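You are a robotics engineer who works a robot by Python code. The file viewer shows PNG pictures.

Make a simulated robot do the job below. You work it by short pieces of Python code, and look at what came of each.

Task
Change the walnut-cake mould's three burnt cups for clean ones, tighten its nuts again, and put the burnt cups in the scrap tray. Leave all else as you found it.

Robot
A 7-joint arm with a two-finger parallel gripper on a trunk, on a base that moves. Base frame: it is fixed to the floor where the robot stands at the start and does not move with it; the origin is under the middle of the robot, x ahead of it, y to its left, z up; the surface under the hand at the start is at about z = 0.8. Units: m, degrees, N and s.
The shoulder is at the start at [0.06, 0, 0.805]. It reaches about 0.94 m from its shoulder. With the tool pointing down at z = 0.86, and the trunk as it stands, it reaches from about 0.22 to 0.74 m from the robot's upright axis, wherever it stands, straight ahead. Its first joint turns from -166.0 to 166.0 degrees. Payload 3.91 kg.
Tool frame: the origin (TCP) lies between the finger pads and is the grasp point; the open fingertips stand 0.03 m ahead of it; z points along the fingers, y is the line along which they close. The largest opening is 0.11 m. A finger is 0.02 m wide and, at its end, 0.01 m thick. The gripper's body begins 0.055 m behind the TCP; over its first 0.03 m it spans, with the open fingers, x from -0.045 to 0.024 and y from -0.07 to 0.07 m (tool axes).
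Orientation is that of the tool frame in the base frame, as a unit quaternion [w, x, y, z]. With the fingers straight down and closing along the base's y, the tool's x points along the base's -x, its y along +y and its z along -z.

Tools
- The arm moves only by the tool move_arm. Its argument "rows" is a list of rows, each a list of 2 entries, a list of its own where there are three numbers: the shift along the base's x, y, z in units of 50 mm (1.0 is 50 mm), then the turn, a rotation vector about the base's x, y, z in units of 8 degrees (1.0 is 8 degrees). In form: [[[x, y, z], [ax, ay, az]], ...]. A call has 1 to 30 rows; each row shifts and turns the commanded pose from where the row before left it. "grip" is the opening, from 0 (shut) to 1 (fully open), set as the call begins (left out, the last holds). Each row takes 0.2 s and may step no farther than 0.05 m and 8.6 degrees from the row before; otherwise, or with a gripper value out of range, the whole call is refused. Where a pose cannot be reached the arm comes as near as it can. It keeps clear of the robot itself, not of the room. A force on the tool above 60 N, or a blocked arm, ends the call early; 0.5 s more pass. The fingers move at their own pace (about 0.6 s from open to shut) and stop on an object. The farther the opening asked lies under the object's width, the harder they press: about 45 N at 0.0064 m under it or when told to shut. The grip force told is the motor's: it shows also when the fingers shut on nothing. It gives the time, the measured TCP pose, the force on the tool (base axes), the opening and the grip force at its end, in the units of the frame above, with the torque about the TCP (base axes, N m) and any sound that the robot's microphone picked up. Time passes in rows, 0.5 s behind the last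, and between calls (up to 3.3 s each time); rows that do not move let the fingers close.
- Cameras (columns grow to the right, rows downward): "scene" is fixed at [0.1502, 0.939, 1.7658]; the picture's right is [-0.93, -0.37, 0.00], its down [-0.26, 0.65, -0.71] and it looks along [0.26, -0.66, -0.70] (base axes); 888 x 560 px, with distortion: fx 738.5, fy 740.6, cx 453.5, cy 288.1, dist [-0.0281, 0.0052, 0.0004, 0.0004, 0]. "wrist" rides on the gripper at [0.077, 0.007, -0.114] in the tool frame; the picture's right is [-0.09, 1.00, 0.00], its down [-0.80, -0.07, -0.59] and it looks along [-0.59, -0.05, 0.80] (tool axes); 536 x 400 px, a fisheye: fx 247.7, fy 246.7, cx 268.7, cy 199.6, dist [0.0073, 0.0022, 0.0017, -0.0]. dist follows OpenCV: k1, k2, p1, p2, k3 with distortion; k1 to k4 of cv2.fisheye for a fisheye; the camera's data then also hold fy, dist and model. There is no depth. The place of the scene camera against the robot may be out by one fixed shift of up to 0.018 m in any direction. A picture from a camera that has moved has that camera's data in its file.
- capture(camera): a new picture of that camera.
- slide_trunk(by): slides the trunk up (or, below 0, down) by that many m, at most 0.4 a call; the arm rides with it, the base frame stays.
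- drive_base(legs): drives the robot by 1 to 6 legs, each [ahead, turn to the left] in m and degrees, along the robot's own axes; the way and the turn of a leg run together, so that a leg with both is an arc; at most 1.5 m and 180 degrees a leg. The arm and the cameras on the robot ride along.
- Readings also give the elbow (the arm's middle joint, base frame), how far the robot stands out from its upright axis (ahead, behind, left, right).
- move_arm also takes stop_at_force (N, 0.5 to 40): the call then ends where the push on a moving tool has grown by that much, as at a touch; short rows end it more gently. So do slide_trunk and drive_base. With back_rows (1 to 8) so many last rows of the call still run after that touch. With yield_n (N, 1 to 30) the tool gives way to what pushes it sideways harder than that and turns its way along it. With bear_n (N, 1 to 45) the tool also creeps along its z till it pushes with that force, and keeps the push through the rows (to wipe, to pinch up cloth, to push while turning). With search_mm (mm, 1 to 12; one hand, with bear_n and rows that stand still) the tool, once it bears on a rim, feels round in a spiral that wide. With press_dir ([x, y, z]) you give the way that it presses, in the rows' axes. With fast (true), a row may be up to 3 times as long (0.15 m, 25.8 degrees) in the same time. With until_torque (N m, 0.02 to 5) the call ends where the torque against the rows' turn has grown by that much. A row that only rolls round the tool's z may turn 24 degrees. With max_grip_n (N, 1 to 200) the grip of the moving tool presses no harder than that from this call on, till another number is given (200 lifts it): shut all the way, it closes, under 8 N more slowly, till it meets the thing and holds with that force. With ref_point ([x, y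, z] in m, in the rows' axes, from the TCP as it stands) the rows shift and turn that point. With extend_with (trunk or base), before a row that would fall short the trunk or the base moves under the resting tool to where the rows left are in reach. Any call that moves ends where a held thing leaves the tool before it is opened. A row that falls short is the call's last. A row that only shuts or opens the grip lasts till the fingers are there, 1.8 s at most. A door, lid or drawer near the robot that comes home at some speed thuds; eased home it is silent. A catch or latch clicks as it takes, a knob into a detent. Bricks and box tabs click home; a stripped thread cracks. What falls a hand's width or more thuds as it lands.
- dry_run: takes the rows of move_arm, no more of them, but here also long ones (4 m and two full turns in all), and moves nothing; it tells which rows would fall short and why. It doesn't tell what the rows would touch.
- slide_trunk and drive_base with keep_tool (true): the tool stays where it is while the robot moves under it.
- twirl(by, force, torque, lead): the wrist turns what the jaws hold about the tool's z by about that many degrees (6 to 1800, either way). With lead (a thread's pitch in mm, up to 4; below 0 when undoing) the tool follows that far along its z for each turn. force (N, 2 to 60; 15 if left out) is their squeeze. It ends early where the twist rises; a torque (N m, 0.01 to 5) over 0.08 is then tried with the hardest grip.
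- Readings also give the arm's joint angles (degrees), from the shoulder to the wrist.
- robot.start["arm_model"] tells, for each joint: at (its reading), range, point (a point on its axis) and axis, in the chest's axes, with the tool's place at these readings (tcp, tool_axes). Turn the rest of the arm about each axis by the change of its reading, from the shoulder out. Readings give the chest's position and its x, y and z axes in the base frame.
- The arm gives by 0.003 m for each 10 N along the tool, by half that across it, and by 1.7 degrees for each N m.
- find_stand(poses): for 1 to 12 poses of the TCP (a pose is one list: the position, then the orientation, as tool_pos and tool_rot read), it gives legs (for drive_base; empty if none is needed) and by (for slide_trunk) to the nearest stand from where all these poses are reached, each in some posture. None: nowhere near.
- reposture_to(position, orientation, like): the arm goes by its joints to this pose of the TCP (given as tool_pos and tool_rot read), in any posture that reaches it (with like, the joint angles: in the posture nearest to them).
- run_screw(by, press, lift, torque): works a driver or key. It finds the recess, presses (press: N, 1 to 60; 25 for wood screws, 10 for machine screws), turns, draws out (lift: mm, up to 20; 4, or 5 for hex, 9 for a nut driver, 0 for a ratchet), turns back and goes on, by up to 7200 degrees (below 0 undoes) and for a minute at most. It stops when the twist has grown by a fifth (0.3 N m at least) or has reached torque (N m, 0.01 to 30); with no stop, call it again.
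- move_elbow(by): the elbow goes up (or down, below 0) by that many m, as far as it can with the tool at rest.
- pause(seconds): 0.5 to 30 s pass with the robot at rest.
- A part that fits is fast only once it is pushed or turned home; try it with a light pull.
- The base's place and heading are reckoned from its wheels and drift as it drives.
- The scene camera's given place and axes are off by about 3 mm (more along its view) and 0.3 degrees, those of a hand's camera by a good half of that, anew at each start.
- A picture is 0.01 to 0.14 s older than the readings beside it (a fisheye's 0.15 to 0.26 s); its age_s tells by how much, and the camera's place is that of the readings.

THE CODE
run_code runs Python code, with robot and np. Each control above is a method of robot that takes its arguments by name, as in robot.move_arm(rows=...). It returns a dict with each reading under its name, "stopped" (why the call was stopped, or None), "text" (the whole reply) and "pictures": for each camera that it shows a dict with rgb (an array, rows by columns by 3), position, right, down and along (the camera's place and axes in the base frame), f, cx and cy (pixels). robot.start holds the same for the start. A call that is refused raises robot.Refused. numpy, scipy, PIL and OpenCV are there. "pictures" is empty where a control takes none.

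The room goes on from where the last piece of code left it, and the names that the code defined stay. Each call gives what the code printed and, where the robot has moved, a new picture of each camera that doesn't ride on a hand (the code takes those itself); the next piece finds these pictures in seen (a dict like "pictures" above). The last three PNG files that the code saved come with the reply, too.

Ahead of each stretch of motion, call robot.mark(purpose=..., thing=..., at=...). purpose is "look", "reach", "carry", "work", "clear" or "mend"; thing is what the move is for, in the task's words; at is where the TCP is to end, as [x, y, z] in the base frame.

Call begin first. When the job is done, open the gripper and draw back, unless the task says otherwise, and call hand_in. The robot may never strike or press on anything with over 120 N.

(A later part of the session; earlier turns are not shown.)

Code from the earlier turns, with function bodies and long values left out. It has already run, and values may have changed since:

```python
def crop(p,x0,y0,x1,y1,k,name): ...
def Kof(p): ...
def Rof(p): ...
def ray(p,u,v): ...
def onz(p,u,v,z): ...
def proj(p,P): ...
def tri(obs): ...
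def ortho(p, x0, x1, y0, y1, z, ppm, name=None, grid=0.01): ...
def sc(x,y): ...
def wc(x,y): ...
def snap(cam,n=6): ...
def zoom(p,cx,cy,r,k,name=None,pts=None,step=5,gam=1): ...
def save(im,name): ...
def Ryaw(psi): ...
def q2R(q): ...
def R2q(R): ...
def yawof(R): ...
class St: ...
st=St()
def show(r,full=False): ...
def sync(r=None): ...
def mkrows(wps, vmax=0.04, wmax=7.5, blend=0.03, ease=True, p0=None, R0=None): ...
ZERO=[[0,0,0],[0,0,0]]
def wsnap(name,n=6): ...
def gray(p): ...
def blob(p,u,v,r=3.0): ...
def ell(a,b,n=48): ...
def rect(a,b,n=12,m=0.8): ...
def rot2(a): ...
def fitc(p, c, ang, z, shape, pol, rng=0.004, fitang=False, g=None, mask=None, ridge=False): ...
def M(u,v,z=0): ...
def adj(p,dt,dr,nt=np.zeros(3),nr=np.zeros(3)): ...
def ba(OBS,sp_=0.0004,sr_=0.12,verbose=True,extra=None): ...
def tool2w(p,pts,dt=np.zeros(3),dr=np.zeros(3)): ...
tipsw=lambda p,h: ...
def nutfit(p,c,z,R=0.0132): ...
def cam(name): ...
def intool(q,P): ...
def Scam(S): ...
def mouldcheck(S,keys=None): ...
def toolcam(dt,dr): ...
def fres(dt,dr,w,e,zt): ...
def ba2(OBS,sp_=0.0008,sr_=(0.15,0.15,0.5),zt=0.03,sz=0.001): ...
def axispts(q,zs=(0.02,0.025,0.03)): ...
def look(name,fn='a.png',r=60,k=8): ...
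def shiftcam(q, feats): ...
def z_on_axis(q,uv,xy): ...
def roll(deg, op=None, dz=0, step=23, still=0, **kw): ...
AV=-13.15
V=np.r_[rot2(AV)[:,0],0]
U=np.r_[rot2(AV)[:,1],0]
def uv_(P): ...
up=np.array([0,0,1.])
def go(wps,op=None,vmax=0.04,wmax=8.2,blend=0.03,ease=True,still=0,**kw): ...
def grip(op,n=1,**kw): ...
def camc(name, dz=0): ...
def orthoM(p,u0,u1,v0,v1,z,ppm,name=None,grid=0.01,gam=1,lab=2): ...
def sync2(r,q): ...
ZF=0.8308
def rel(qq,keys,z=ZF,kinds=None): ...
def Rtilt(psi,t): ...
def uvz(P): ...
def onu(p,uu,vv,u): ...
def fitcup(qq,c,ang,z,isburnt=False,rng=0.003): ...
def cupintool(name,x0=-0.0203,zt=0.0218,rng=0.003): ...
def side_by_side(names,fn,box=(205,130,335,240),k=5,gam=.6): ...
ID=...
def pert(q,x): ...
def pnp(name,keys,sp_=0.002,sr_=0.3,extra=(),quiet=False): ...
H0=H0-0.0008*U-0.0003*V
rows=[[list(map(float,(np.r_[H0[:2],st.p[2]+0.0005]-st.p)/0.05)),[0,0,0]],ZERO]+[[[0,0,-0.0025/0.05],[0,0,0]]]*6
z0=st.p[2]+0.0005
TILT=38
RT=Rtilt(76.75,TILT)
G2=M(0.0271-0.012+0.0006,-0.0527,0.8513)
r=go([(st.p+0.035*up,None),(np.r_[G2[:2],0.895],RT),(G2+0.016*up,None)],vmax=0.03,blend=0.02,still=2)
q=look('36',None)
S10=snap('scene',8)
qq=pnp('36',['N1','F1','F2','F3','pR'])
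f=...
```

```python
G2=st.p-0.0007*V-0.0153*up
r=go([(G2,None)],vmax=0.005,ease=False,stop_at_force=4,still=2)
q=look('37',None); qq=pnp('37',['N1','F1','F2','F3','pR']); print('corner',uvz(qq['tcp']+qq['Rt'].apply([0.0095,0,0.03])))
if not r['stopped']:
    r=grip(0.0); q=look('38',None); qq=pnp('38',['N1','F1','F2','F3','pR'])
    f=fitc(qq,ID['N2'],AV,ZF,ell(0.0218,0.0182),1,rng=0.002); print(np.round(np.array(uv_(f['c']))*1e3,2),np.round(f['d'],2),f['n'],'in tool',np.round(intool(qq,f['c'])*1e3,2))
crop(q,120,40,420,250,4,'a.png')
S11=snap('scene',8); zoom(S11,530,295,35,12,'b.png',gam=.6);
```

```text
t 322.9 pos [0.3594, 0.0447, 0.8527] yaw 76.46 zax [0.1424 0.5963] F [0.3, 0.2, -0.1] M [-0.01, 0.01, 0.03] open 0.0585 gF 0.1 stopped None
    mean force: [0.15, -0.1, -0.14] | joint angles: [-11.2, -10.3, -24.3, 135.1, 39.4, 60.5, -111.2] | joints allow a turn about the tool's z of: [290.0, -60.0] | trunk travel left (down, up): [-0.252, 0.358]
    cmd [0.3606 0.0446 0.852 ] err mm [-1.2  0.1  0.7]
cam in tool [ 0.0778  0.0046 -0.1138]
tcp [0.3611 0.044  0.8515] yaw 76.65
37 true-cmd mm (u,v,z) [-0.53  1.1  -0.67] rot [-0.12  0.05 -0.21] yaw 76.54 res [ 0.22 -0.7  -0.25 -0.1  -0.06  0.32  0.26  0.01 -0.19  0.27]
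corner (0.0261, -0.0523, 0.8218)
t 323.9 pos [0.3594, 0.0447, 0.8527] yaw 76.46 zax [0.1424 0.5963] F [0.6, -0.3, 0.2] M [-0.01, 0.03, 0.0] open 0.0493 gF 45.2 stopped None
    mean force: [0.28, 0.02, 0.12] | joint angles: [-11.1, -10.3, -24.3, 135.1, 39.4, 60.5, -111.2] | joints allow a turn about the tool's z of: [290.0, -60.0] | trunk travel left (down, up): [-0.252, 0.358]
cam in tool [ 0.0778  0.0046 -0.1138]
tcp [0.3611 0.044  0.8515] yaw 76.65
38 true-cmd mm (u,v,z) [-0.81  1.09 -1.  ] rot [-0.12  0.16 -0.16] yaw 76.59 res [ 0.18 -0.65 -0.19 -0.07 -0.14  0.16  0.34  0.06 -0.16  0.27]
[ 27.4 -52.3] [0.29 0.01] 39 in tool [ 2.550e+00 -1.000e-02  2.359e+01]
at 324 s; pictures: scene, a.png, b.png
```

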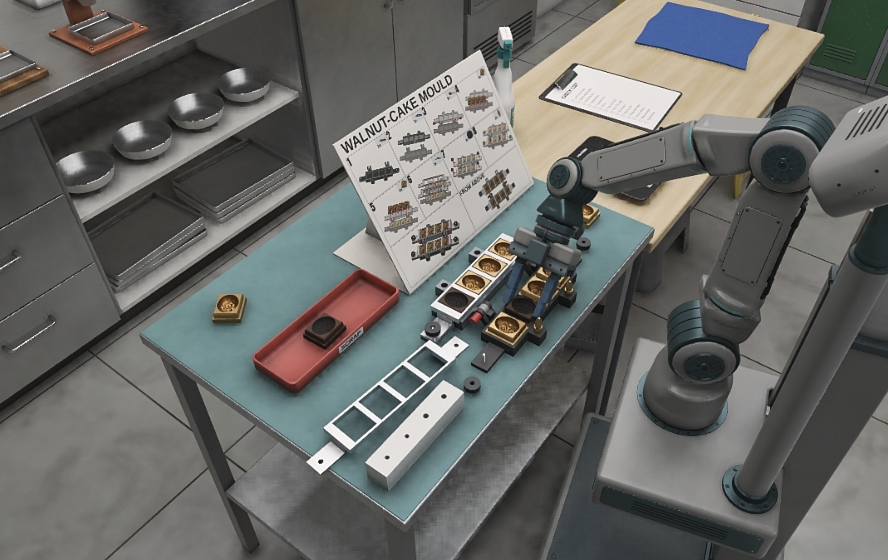

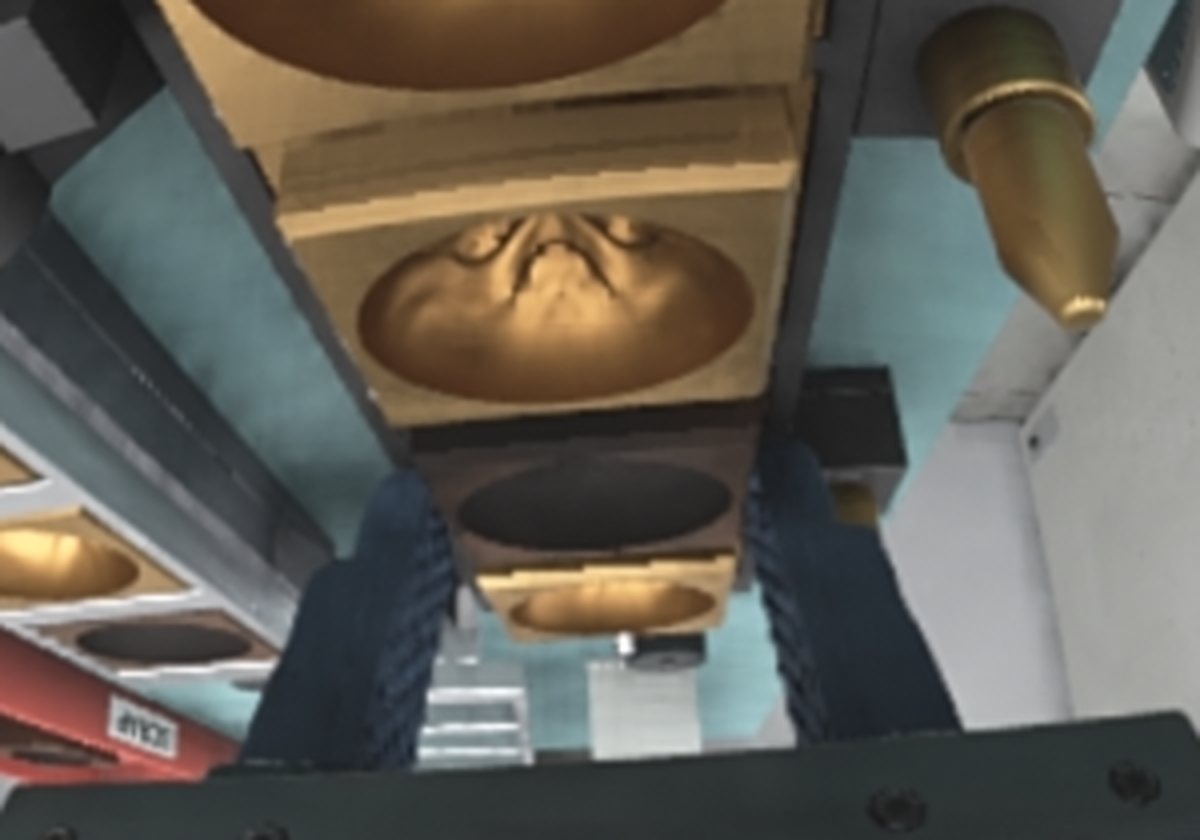

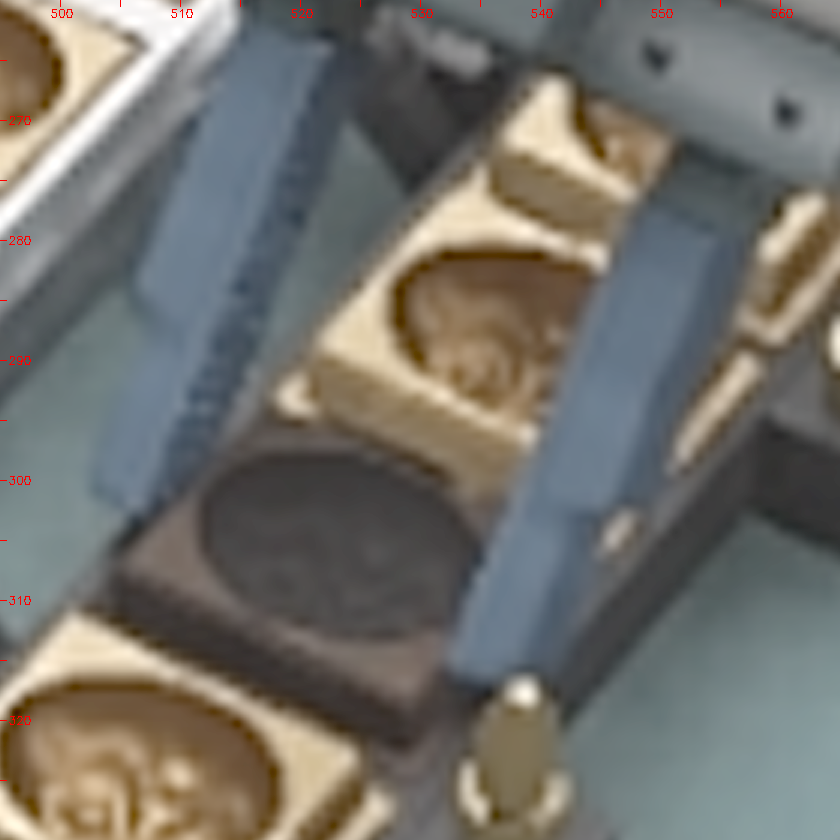

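```python
TR2c=M(0.328,0.210); RT2=Rtilt(-11.5,TILT); fw=np.r_[rot2(-11.5)[:,0],0]; TR2=TR2c-0.012*fw
robot.mark(purpose='carry',thing='burnt cup, near middle',at=[*map(float,TR2[:2]),0.845])
r=go([(G2+0.016*up,None)],vmax=0.004,ease=False,stop_at_force=10,still=2)
q=look('39',None); qq=pnp('39',['N1','F1','F2','F3','pR'])
CT=np.array([0.00255,0,0.02359]); c=qq['tcp']+qq['Rt'].apply(CT); print(uvz(c))
f=fitc(qq,c,AV,c[2],ell(0.0218,0.0182),1,rng=0.002); print(np.round(np.array(uv_(f['c']))*1e3,2),np.round(f['d'],2),f['n'],'in tool',np.round(intool(qq,f['c'])*1e3,2))
crop(q,120,40,420,250,4,'a.png')
S12=snap('scene',8)
save(np.vstack([orthoM(Scam(S12),0.08,0.42,0.14,0.29,z,3000,grid=0.01) for z in(0.8035,0.828)]),'b.png')
print(robot.dry_run(rows=mkrows([(G2+0.06*up,None),(TR2+0.9*up,RT2),(TR2+0.845*up,None)])[0])['text'])
```

```text
t 325.5 pos [0.3606, 0.0448, 0.8682] yaw 76.54 zax [0.1418 0.5962] F [-0.4, -1.1, -0.9] M [-0.02, 0.0, 0.0] open 0.0493 gF 44.6 stopped None
    mean force: [-0.15, 0.02, -0.77] | joint angles: [-11.1, -11.8, -23.6, 133.4, 38.1, 62.3, -108.3] | joints allow a turn about the tool's z of: [280.0, -160.0] | trunk travel left (down, up): [-0.252, 0.358]
    cmd [0.3606 0.0446 0.868 ] err mm [-0.   0.2  0.2]
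cam in tool [ 0.0786  0.0071 -0.1137]
tcp [0.3598 0.0441 0.8666] yaw 76.71
39 true-cmd mm (u,v,z) [-0.4   0.9  -1.17] rot [-0.12  0.22 -0.14] yaw 76.61 res [ 0.06 -0.83 -0.17 -0.07  0.04  0.09  0.17  0.12 -0.1   0.33]
(0.0278, -0.0525, 0.8466)
[ 27.7 -52.6] [0.16 0.02] 40 in tool [ 2.56  0.05 23.59]
every row is in reach
at 326 s; pictures: scene, a.png, b.png
```

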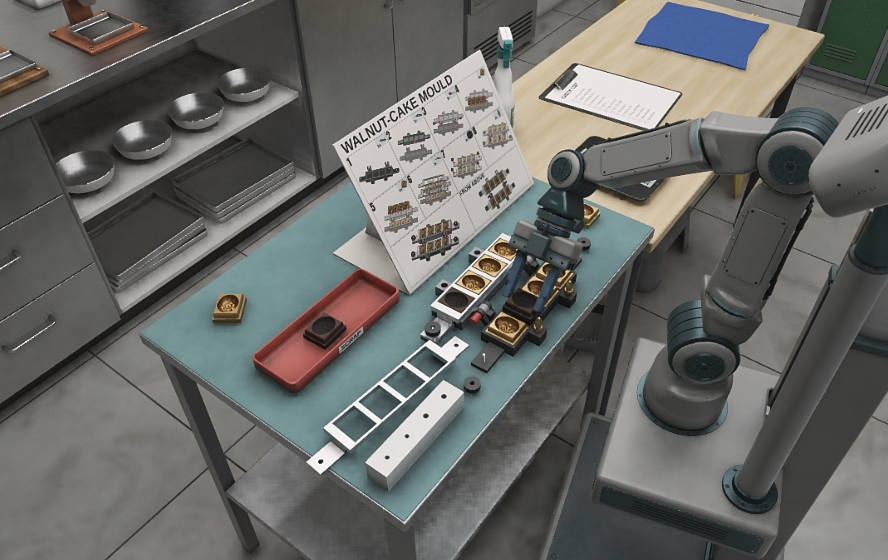

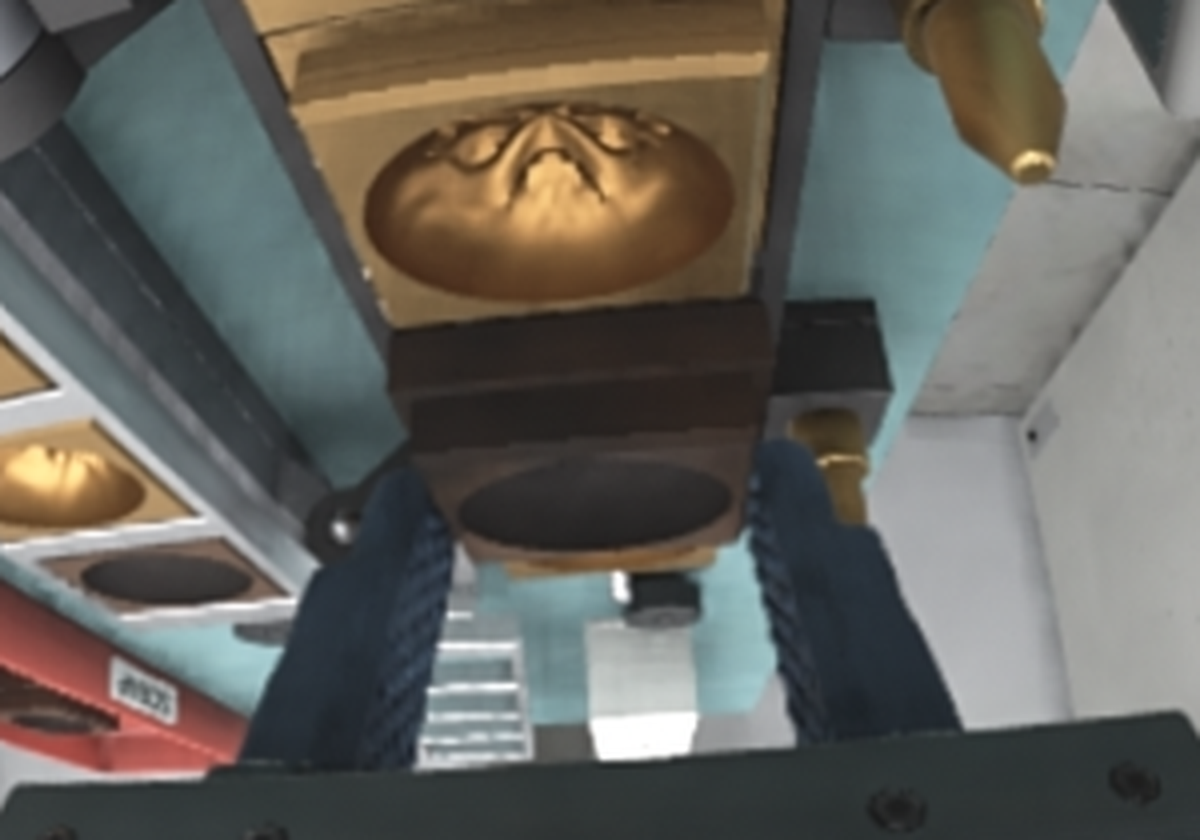

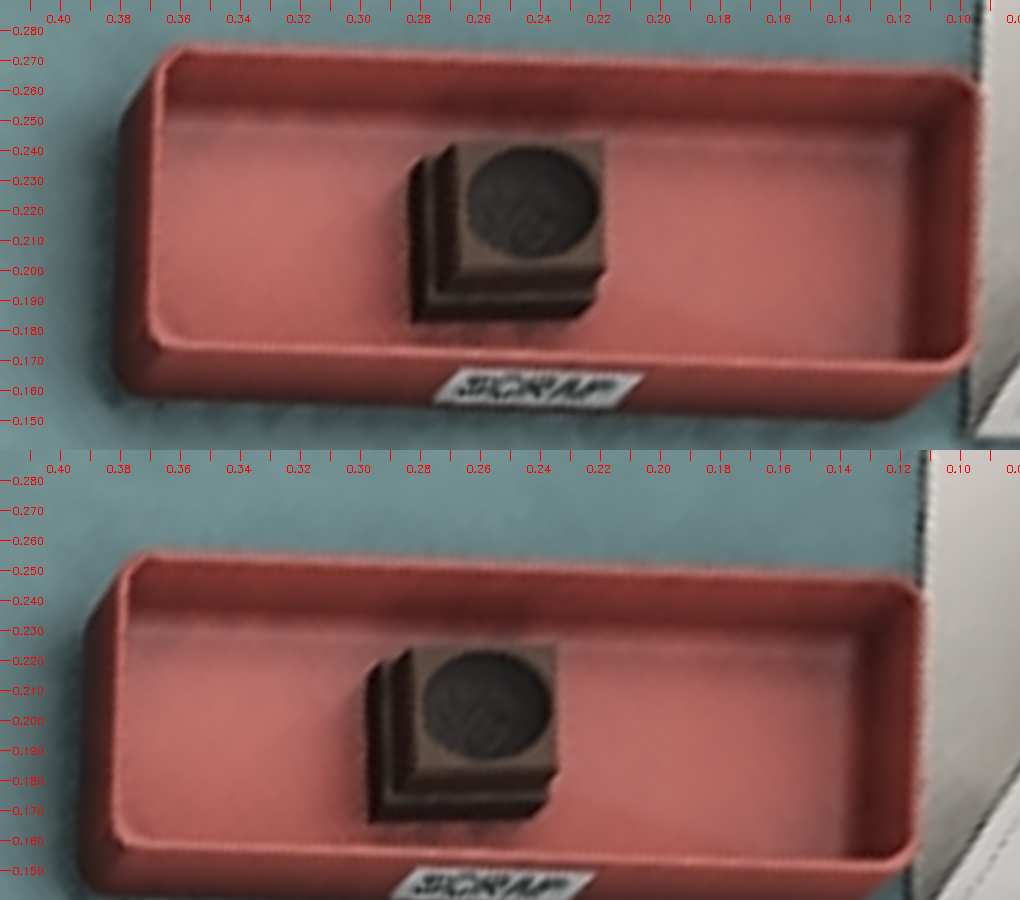

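```python
TR2c=M(0.329,0.206); TR2=TR2c-0.012*fw
r=go([(G2+0.062*up,None),(TR2+0.912*up,RT2),(TR2+0.853*up,None)],vmax=0.038,blend=0.035)
r=go([(TR2+0.840*up,None)],vmax=0.0025,ease=False,stop_at_force=3)
q=look('40',None); crop(q,0,0,536,400,2,'a.png')
```

```text
t 329.2 pos [0.6723, 0.2937, 0.8539] yaw -11.58 zax [ 0.6029 -0.1255] F [-0.4, 0.3, -0.7] M [0.02, 0.0, -0.03] open 0.0493 gF 44.8 stopped None
    joint angles: [-38.7, 34.0, -8.8, 76.8, -29.8, 44.9, 61.0] | joints allow a turn about the tool's z of: [160.0, -250.0] | trunk travel left (down, up): [-0.252, 0.358]
    cmd [0.6727 0.2931 0.853 ] err mm [-0.4  0.6  0.9]
t 330.8 pos [0.6717, 0.2933, 0.8479] yaw -11.54 zax [ 0.6032 -0.1236] F [0.5, -0.1, -0.1] M [0.04, 0.02, 0.0] open 0.0493 gF 44.9 stopped stopped in row 5: the force on the tool changed by as much as was asked; the commanded pose now lies on the row's line, as far along as the tool got
    joint angles: [-38.9, 34.3, -9.0, 77.4, -30.1, 44.1, 61.6] | joints allow a turn about the tool's z of: [160.0, -250.0] | trunk travel left (down, up): [-0.252, 0.358] | stopped in row 5: the force on the tool changed by as much as was asked; the commanded pose now lies on the row's line, as far along as the tool got
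    cmd [0.6727 0.2931 0.8479] err mm [-1.   0.2  0. ]
cam in tool [ 0.0767  0.007  -0.1134]
tcp [0.6725 0.2933 0.847 ] yaw -11.49
at 331 s; pictures: scene, a.png
```

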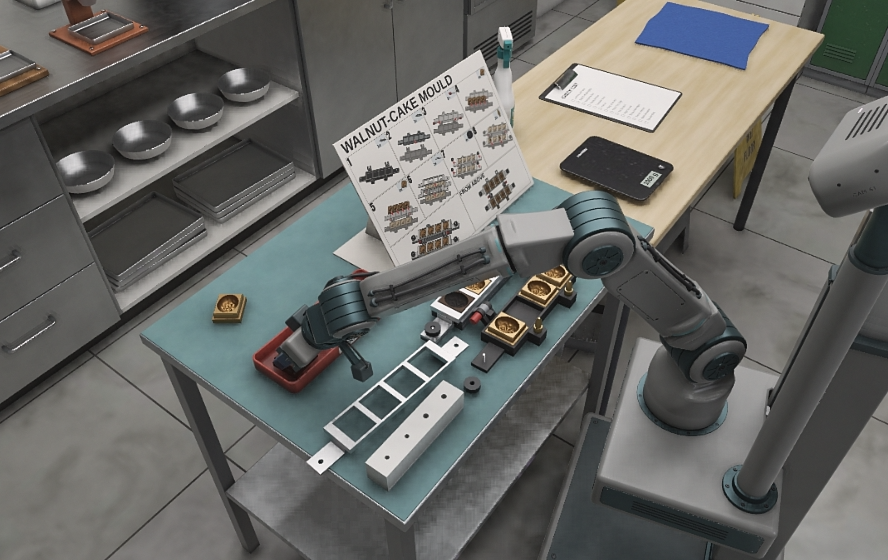

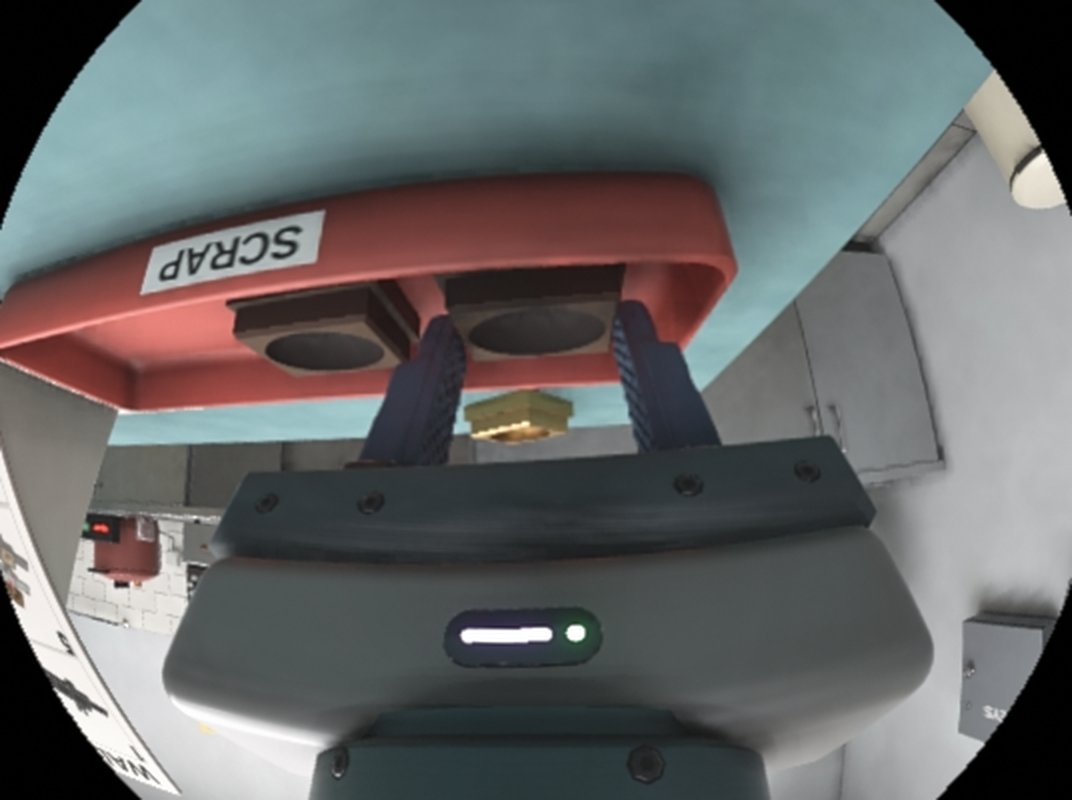

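```python
robot.mark(purpose='clear',thing='burnt cup, near middle',at=list(map(float,st.p+0.04*up)))
r=grip(0.057)
qs=Scam(S12)
def edge_any(qs,c,a,z,shape,rng=0.002,mask=None):
    rgb=qs['rgb'].astype(float); g=rgb[...,0]-rgb[...,2]*0.0
    return fitc(qs,c,a,z,shape,-1,rng=rng,fitang=True,g=g,mask=mask)
f=fitc(qs,[0.855,0.232],-67,0.8213,ell(0.0218,0.0182),1,rng=0.003); print(np.round(f['c'],4),np.round(f['d'],2),f['n'])
f2=edge_any(qs,f['c'],-67,0.8213,rect(0.0242,0.0205)); print(np.round(f2['c'],4),round(f2['ang'],2),np.round(f2['d'],2),f2['n'])
zoom(qs,229,308,24,16,'a.png',pts=proj(qs,f2['E']))
FARC=np.r_[f['c'][:2],0.8213]; psiF=f2['ang']+90; RF=Rtilt(psiF,TILT); fwF=np.r_[rot2(psiF)[:,0],0]
GF=FARC-RF.apply(CT); print(GF,psiF)
wps=[(TR2+0.895*up,None),(GF+0.045*up-0.03*fwF,RF),(GF+0.02*up-0.005*fwF,None),(GF,None)]
print(robot.dry_run(rows=mkrows(wps)[0])['text'])
print(robot.dry_run(rows=mkrows(wps+[(GF+0.03*up,None)])[0])['text'])
```

```text
t 331.3 pos [0.6717, 0.2936, 0.8476] yaw -11.80 zax [ 0.6011 -0.1266] F [-0.1, 0.0, -0.6] M [-0.04, -0.02, 0.04] open 0.0573 gF 0.0 stopped None
    mean force: [-0.2, 0.0, 0.47] | joint angles: [-38.9, 34.3, -9.0, 77.4, -30.1, 44.1, 61.6] | joints allow a turn about the tool's z of: [160.0, -250.0] | trunk travel left (down, up): [-0.252, 0.358]
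[0.8546 0.2325 0.8213] [-0.2   0.32] 35
[0.8547 0.2321 0.8213] -68.13 [-0.43 -0.17] 31
[0.84302155 0.22786319 0.84145911] 21.87335676342157
every row is in reach
every row is in reach
at 331 s; pictures: scene, a.png
```

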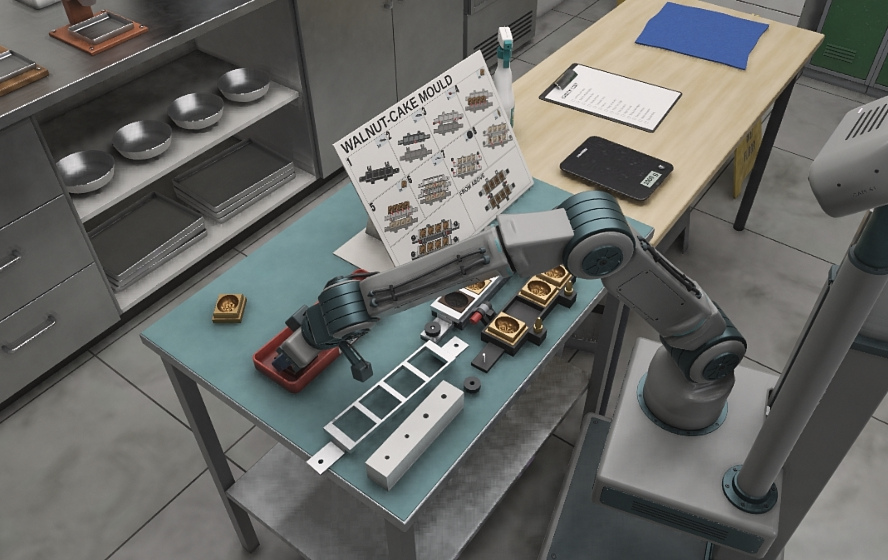

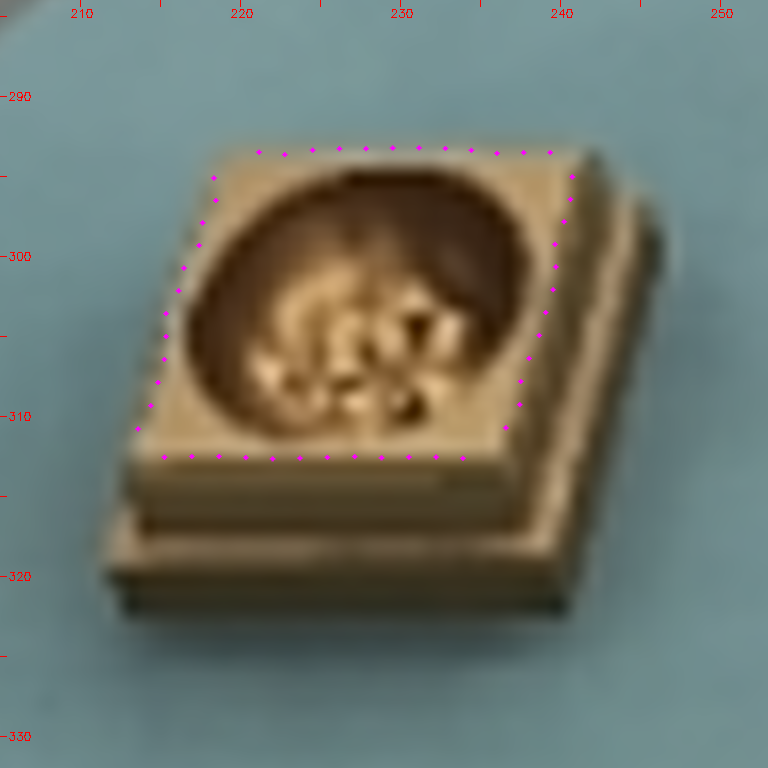

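```python
robot.mark(purpose='reach',thing='clean cup, behind the tray',at=list(map(float,GF)))
r=go([(TR2+0.895*up,None),(GF+0.05*up-0.025*fwF,RF),(GF+0.018*up,None)],op=0.064,vmax=0.03,blend=0.025,still=3)
q=look('41',None); crop(q,120,40,420,250,4,'a.png')
S13=snap('scene',8); crop(S13,190,200,390,360,5,'b.png')
for qq in(camc('41'),cam('41')):
  for z in(0.8203,0.8213,0.8223):
    f=fitc(qq,FARC,psiF-90,z,ell(0.0218,0.0182),1,rng=0.004); print(z,np.round(f['c'],4),np.round(f['d'],2),f['n'],'rel tcp',np.round((f['c']-qq['tcp'])*1e3,1))
```

```text
t 334.2 pos [0.8434, 0.2278, 0.8585] yaw 21.62 zax [0.5751 0.2239] F [0.3, 0.1, 0.0] M [0.0, 0.01, -0.02] open 0.0642 gF 0.1 stopped None
    mean force: [0.23, 0.01, -0.09] | joint angles: [-10.7, 57.5, 16.5, 33.2, -12.5, 52.4, -2.6] | joints allow a turn about the tool's z of: [180.0, -180.0] | trunk travel left (down, up): [-0.252, 0.358]
    cmd [0.843  0.2279 0.8595] err mm [ 0.4 -0.1 -1. ]
cam in tool [ 0.0777  0.0068 -0.1139]
tcp [0.8429 0.228  0.8572] yaw 21.79
0.8203 [0.857  0.2337 0.8203] [-1.05 -0.74] 12 rel tcp [ 14.    5.8 -39.2]
0.8213 [0.8588 0.2337 0.8213] [0.7  2.11] 28 rel tcp [ 15.8   5.9 -38.2]
0.8223 [0.8576 0.2333 0.8223] [0.45 1.1 ] 35 rel tcp [ 14.6   5.5 -37.2]
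0.8203 [0.8572 0.2331 0.8203] [0.39 1.  ] 33 rel tcp [ 14.3   5.1 -36.9]
0.8213 [0.8555 0.2325 0.8213] [0.2  0.62] 33 rel tcp [ 12.6   4.5 -35.9]
0.8223 [0.8537 0.2319 0.8223] [-0.09  0.38] 33 rel tcp [ 10.8   3.9 -34.9]
at 334 s; pictures: scene, a.png, b.png
```

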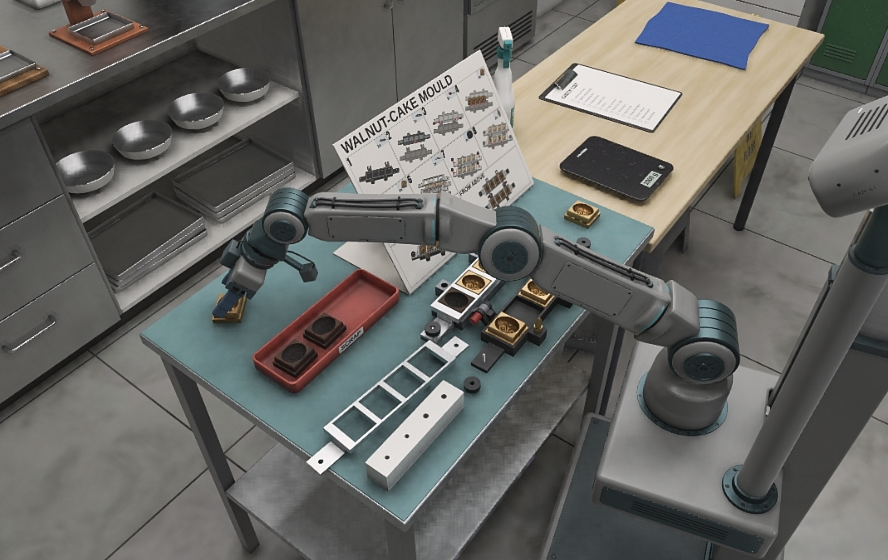

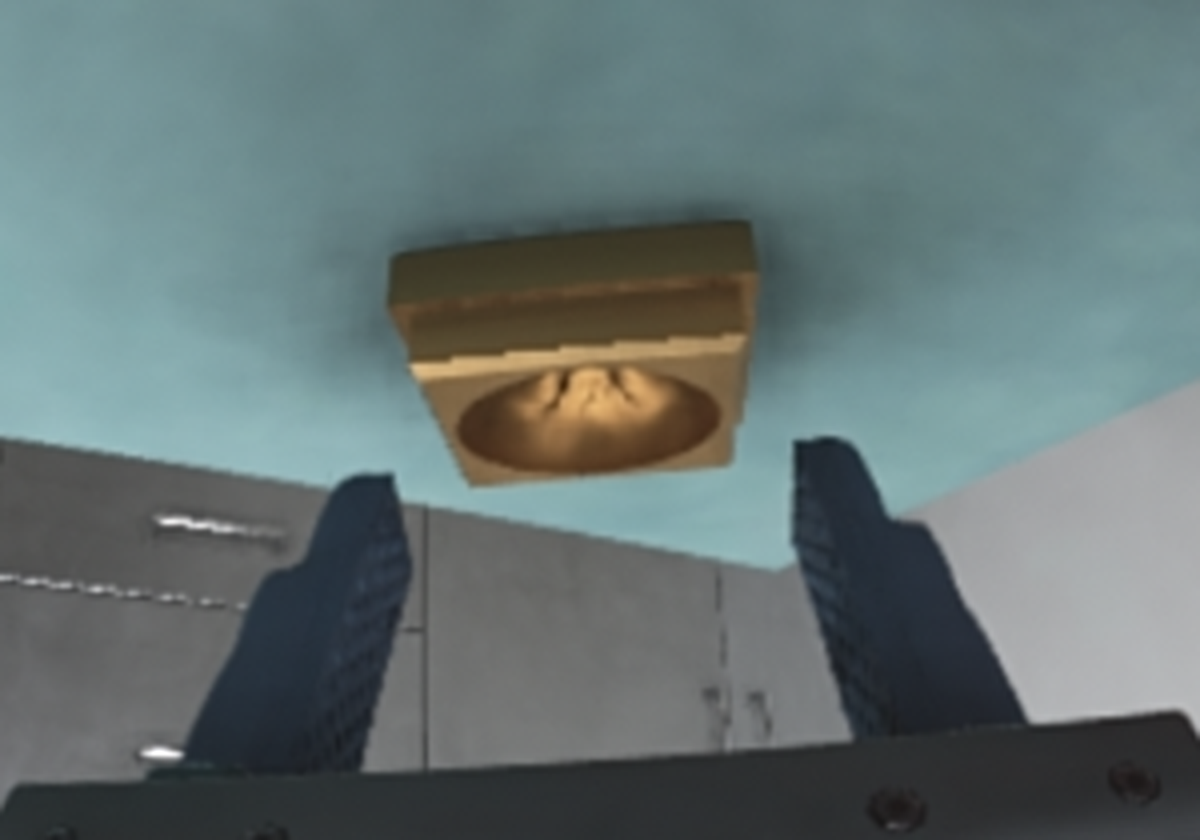

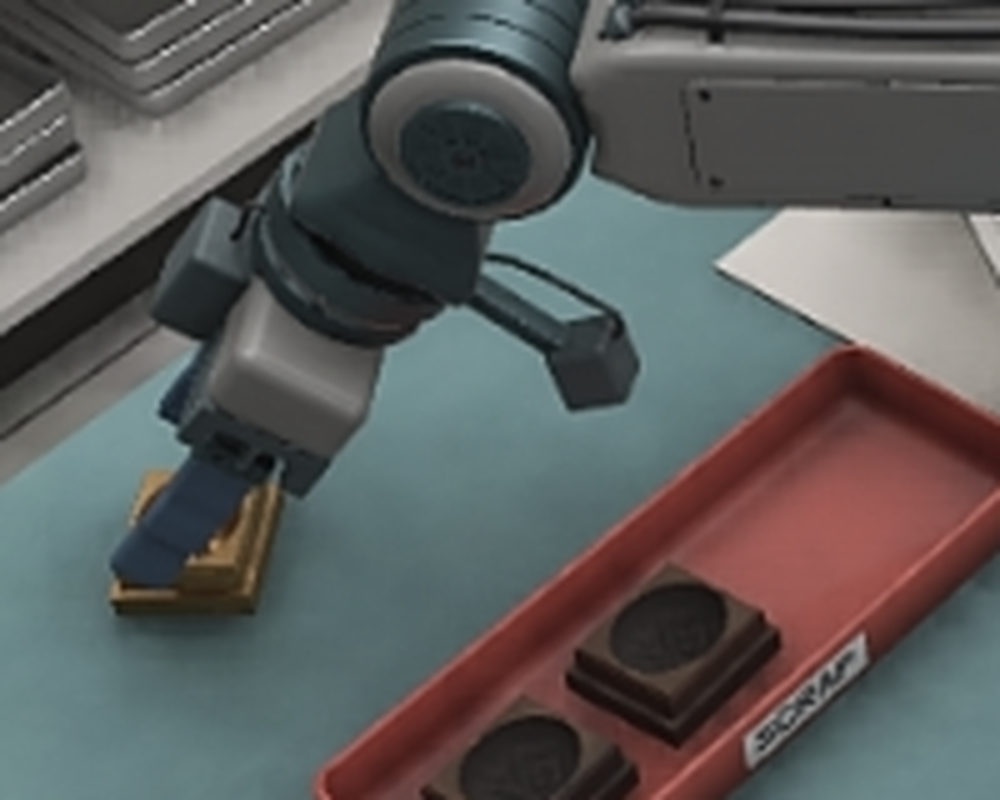

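```python
GF=st.p-0.0152*up+np.array([0,-0.0003,0])
r=go([(GF,None)],vmax=0.005,ease=False,stop_at_force=4,still=2)
q=look('42',None)
side_by_side(['39','42'],'a.png',box=(205,100,325,195),k=6)
def cupT(name,rng=0.003,dz=0):
    qq=camc(name); c=qq['tcp']+qq['Rt'].apply(CT)+dz*up; a=yawof(qq['Rt'])+90
    f=fitc(qq,c,a,c[2],ell(0.0218,0.0182),1,rng=rng); d=f['c']-c; fwd=np.r_[rot2(a-90)[:,0],0]; lf=np.r_[rot2(a)[:,0],0]
    print(name,'dz',dz,'fwd,left mm',np.round([d@fwd*1e3,d@lf*1e3],2),np.round(f['d'],2),f['n'])
for n in('38','39','40','42'): cupT(n)
```

```text
t 335.6 pos [0.8434, 0.2283, 0.8427] yaw 21.62 zax [0.5751 0.2239] F [-0.3, -0.1, 0.4] M [0.01, -0.01, 0.04] open 0.0642 gF 0.1 stopped None
    mean force: [-0.21, -0.01, 0.05] | joint angles: [-10.3, 57.1, 16.3, 36.5, -12.5, 49.5, -2.2] | joints allow a turn about the tool's z of: [190.0, -180.0] | trunk travel left (down, up): [-0.252, 0.358]
    cmd [0.843  0.2276 0.8443] err mm [ 0.4  0.7 -1.6]
cam in tool [ 0.0774  0.006  -0.1157]
tcp [0.8424 0.2275 0.843 ] yaw 21.81
38 dz 0 fwd,left mm [-0.    0.02] [0.27 0.1 ] 36
39 dz 0 fwd,left mm [-0.03  0.05] [0.2  0.11] 39
40 dz 0 fwd,left mm [-0.67  0.02] [0.01 0.22] 39
42 dz 0 fwd,left mm [-3.43 -0.07] [-0.51  0.07] 33
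at 336 s; pictures: scene, a.png
```

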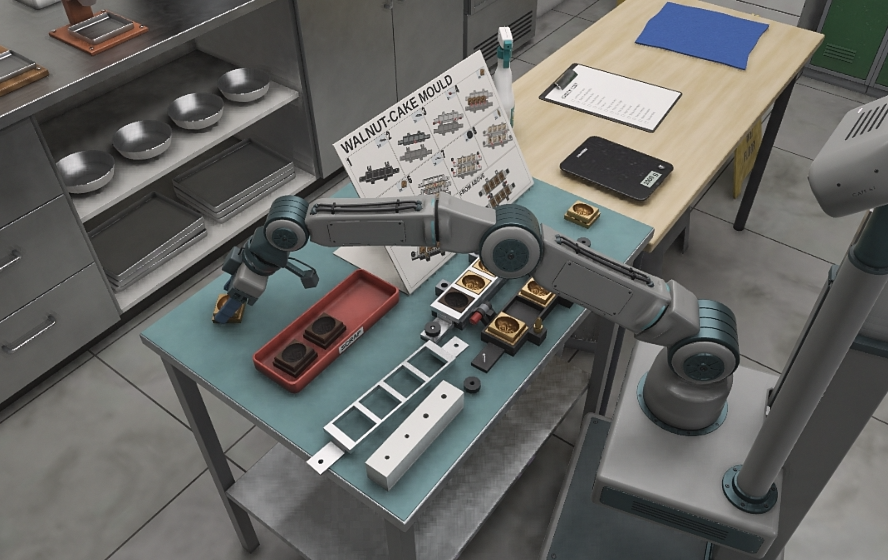

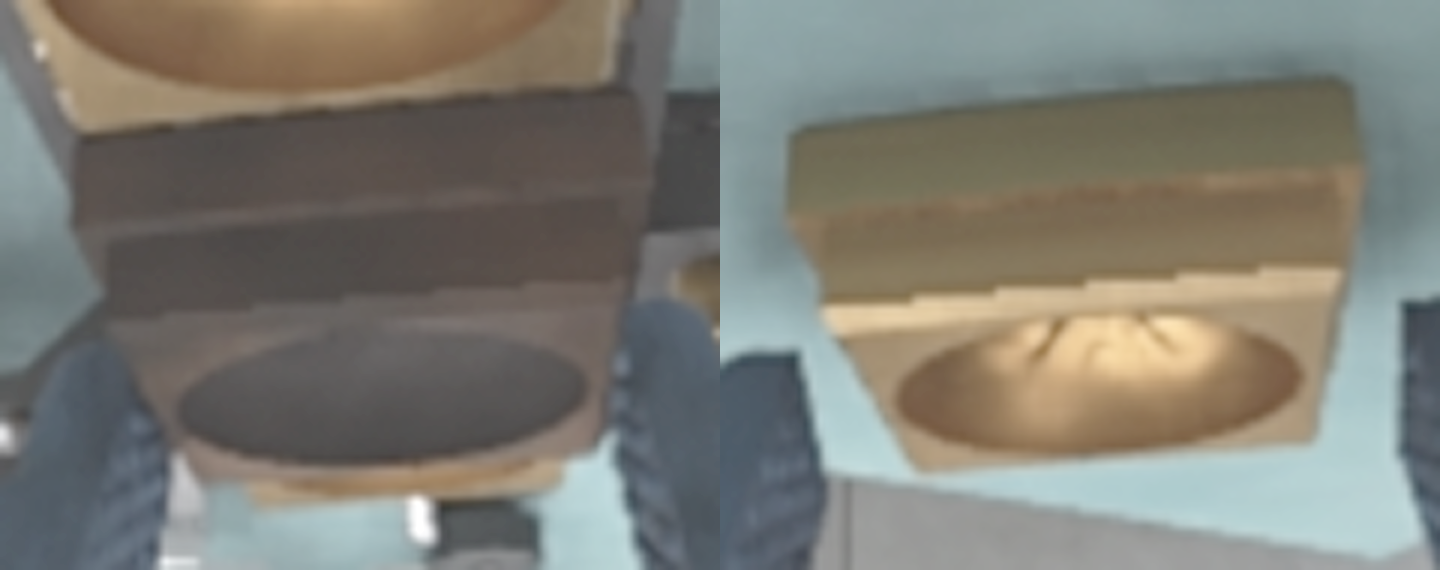

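```python
GF=st.p-0.0014*up+0.0003*fwF
r=go([(GF,None)],ease=False,stop_at_force=4)
r=grip(0.0)
q=look('43',None); cupT('43')
side_by_side(['39','43'],'a.png',box=(205,100,325,195),k=6)
```

```text
t 336.2 pos [0.8424, 0.2282, 0.8415] yaw 21.62 zax [0.5751 0.2239] F [0.1, -0.1, -0.7] M [0.01, 0.0, 0.03] open 0.0642 gF 0.0 stopped None
    joint angles: [-10.3, 57.1, 16.3, 36.7, -12.5, 49.4, -2.2] | joints allow a turn about the tool's z of: [190.0, -180.0] | trunk travel left (down, up): [-0.252, 0.358]
    cmd [0.8433 0.2277 0.8429] err mm [-0.9  0.5 -1.4]
t 337.1 pos [0.8425, 0.228, 0.8414] yaw 21.62 zax [0.5751 0.2239] F [-0.2, -0.2, 0.4] M [0.04, 0.02, 0.0] open 0.0491 gF 44.3 stopped None
    mean force: [-0.48, -0.44, 0.1] | joint angles: [-10.3, 57.2, 16.3, 36.6, -12.5, 49.4, -2.2] | joints allow a turn about the tool's z of: [190.0, -180.0] | trunk travel left (down, up): [-0.252, 0.358]
cam in tool [ 0.0759  0.006  -0.1154]
tcp [0.8428 0.2276 0.8423] yaw 21.75
43 dz 0 fwd,left mm [ 0.57 -0.04] [0.09 0.97] 32
at 337 s; pictures: scene, a.png
```

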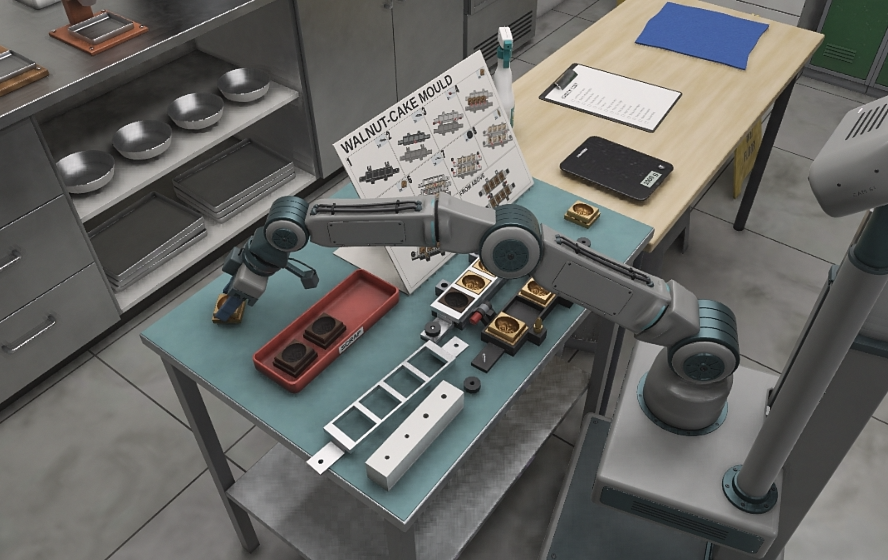

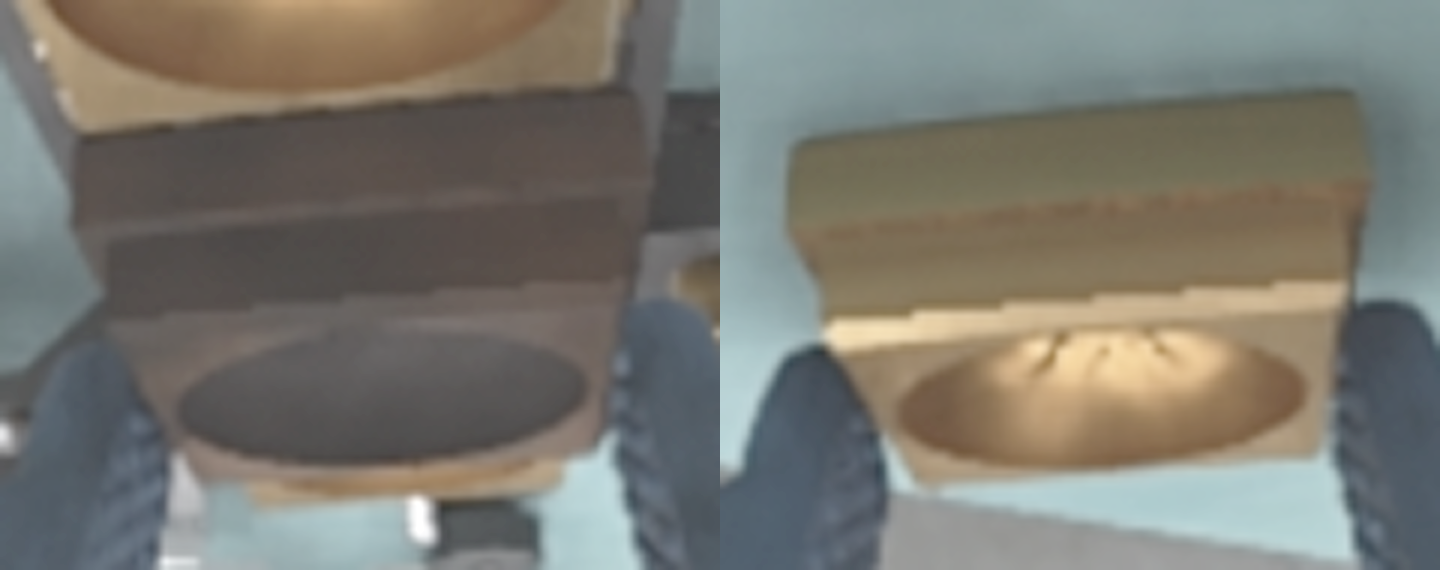

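```python
robot.mark(purpose='carry',thing='clean cup, behind the tray',at=list(map(float,G2)))
HV=G2+0.018*up
r=go([(GF+0.03*up-0.004*fwF,None),(GF+0.07*up-0.06*fwF,None),(M(0.20,0.10,0.918),Rtilt(42,TILT)),(np.r_[G2[:2],0.912],RT),(HV,None)],vmax=0.04,blend=0.035,still=2)
q=look('44',None); cupT('44')
qq=pnp('44',['N1','F1','F2','F3','pR']); print('nominal cup',uvz(qq['tcp']+qq['Rt'].apply(CT)))
side_by_side(['39','44'],'a.png',box=(205,100,325,195),k=6)
S14=snap('scene',10)
save(np.hstack([zoom(S,525,297,26,13,gam=.6) for S in(S12,S14)]),'b.png')
```

```text
t 341.2 pos [0.3602, 0.0473, 0.8676] yaw 76.56 zax [0.1442 0.5963] F [0.2, -0.5, -0.8] M [0.0, 0.03, -0.01] open 0.0491 gF 44.6 stopped None
    mean force: [-0.17, -0.15, -0.99] | joint angles: [39.1, -11.5, 20.6, 133.6, 45.4, 69.0, -117.1] | joints allow a turn about the tool's z of: [320.0, -50.0] | trunk travel left (down, up): [-0.252, 0.358]
    cmd [0.3606 0.0446 0.87  ] err mm [-0.4  2.7 -2.4]
cam in tool [ 0.0781  0.0051 -0.1162]
tcp [0.3613 0.0448 0.8678] yaw 76.61
44 dz 0 fwd,left mm [-0.4  -0.04] [0.02 0.35] 36
44 true-cmd mm (u,v,z) [ 0.11  0.54 -1.99] rot [-0.05  0.14 -0.19] yaw 76.56 res [ 0.04 -1.02 -0.09 -0.09  0.01  0.2   0.12  0.08 -0.09  0.32]
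nominal cup (0.0283, -0.0528, 0.8478)
at 341 s; pictures: scene, a.png, b.png
```

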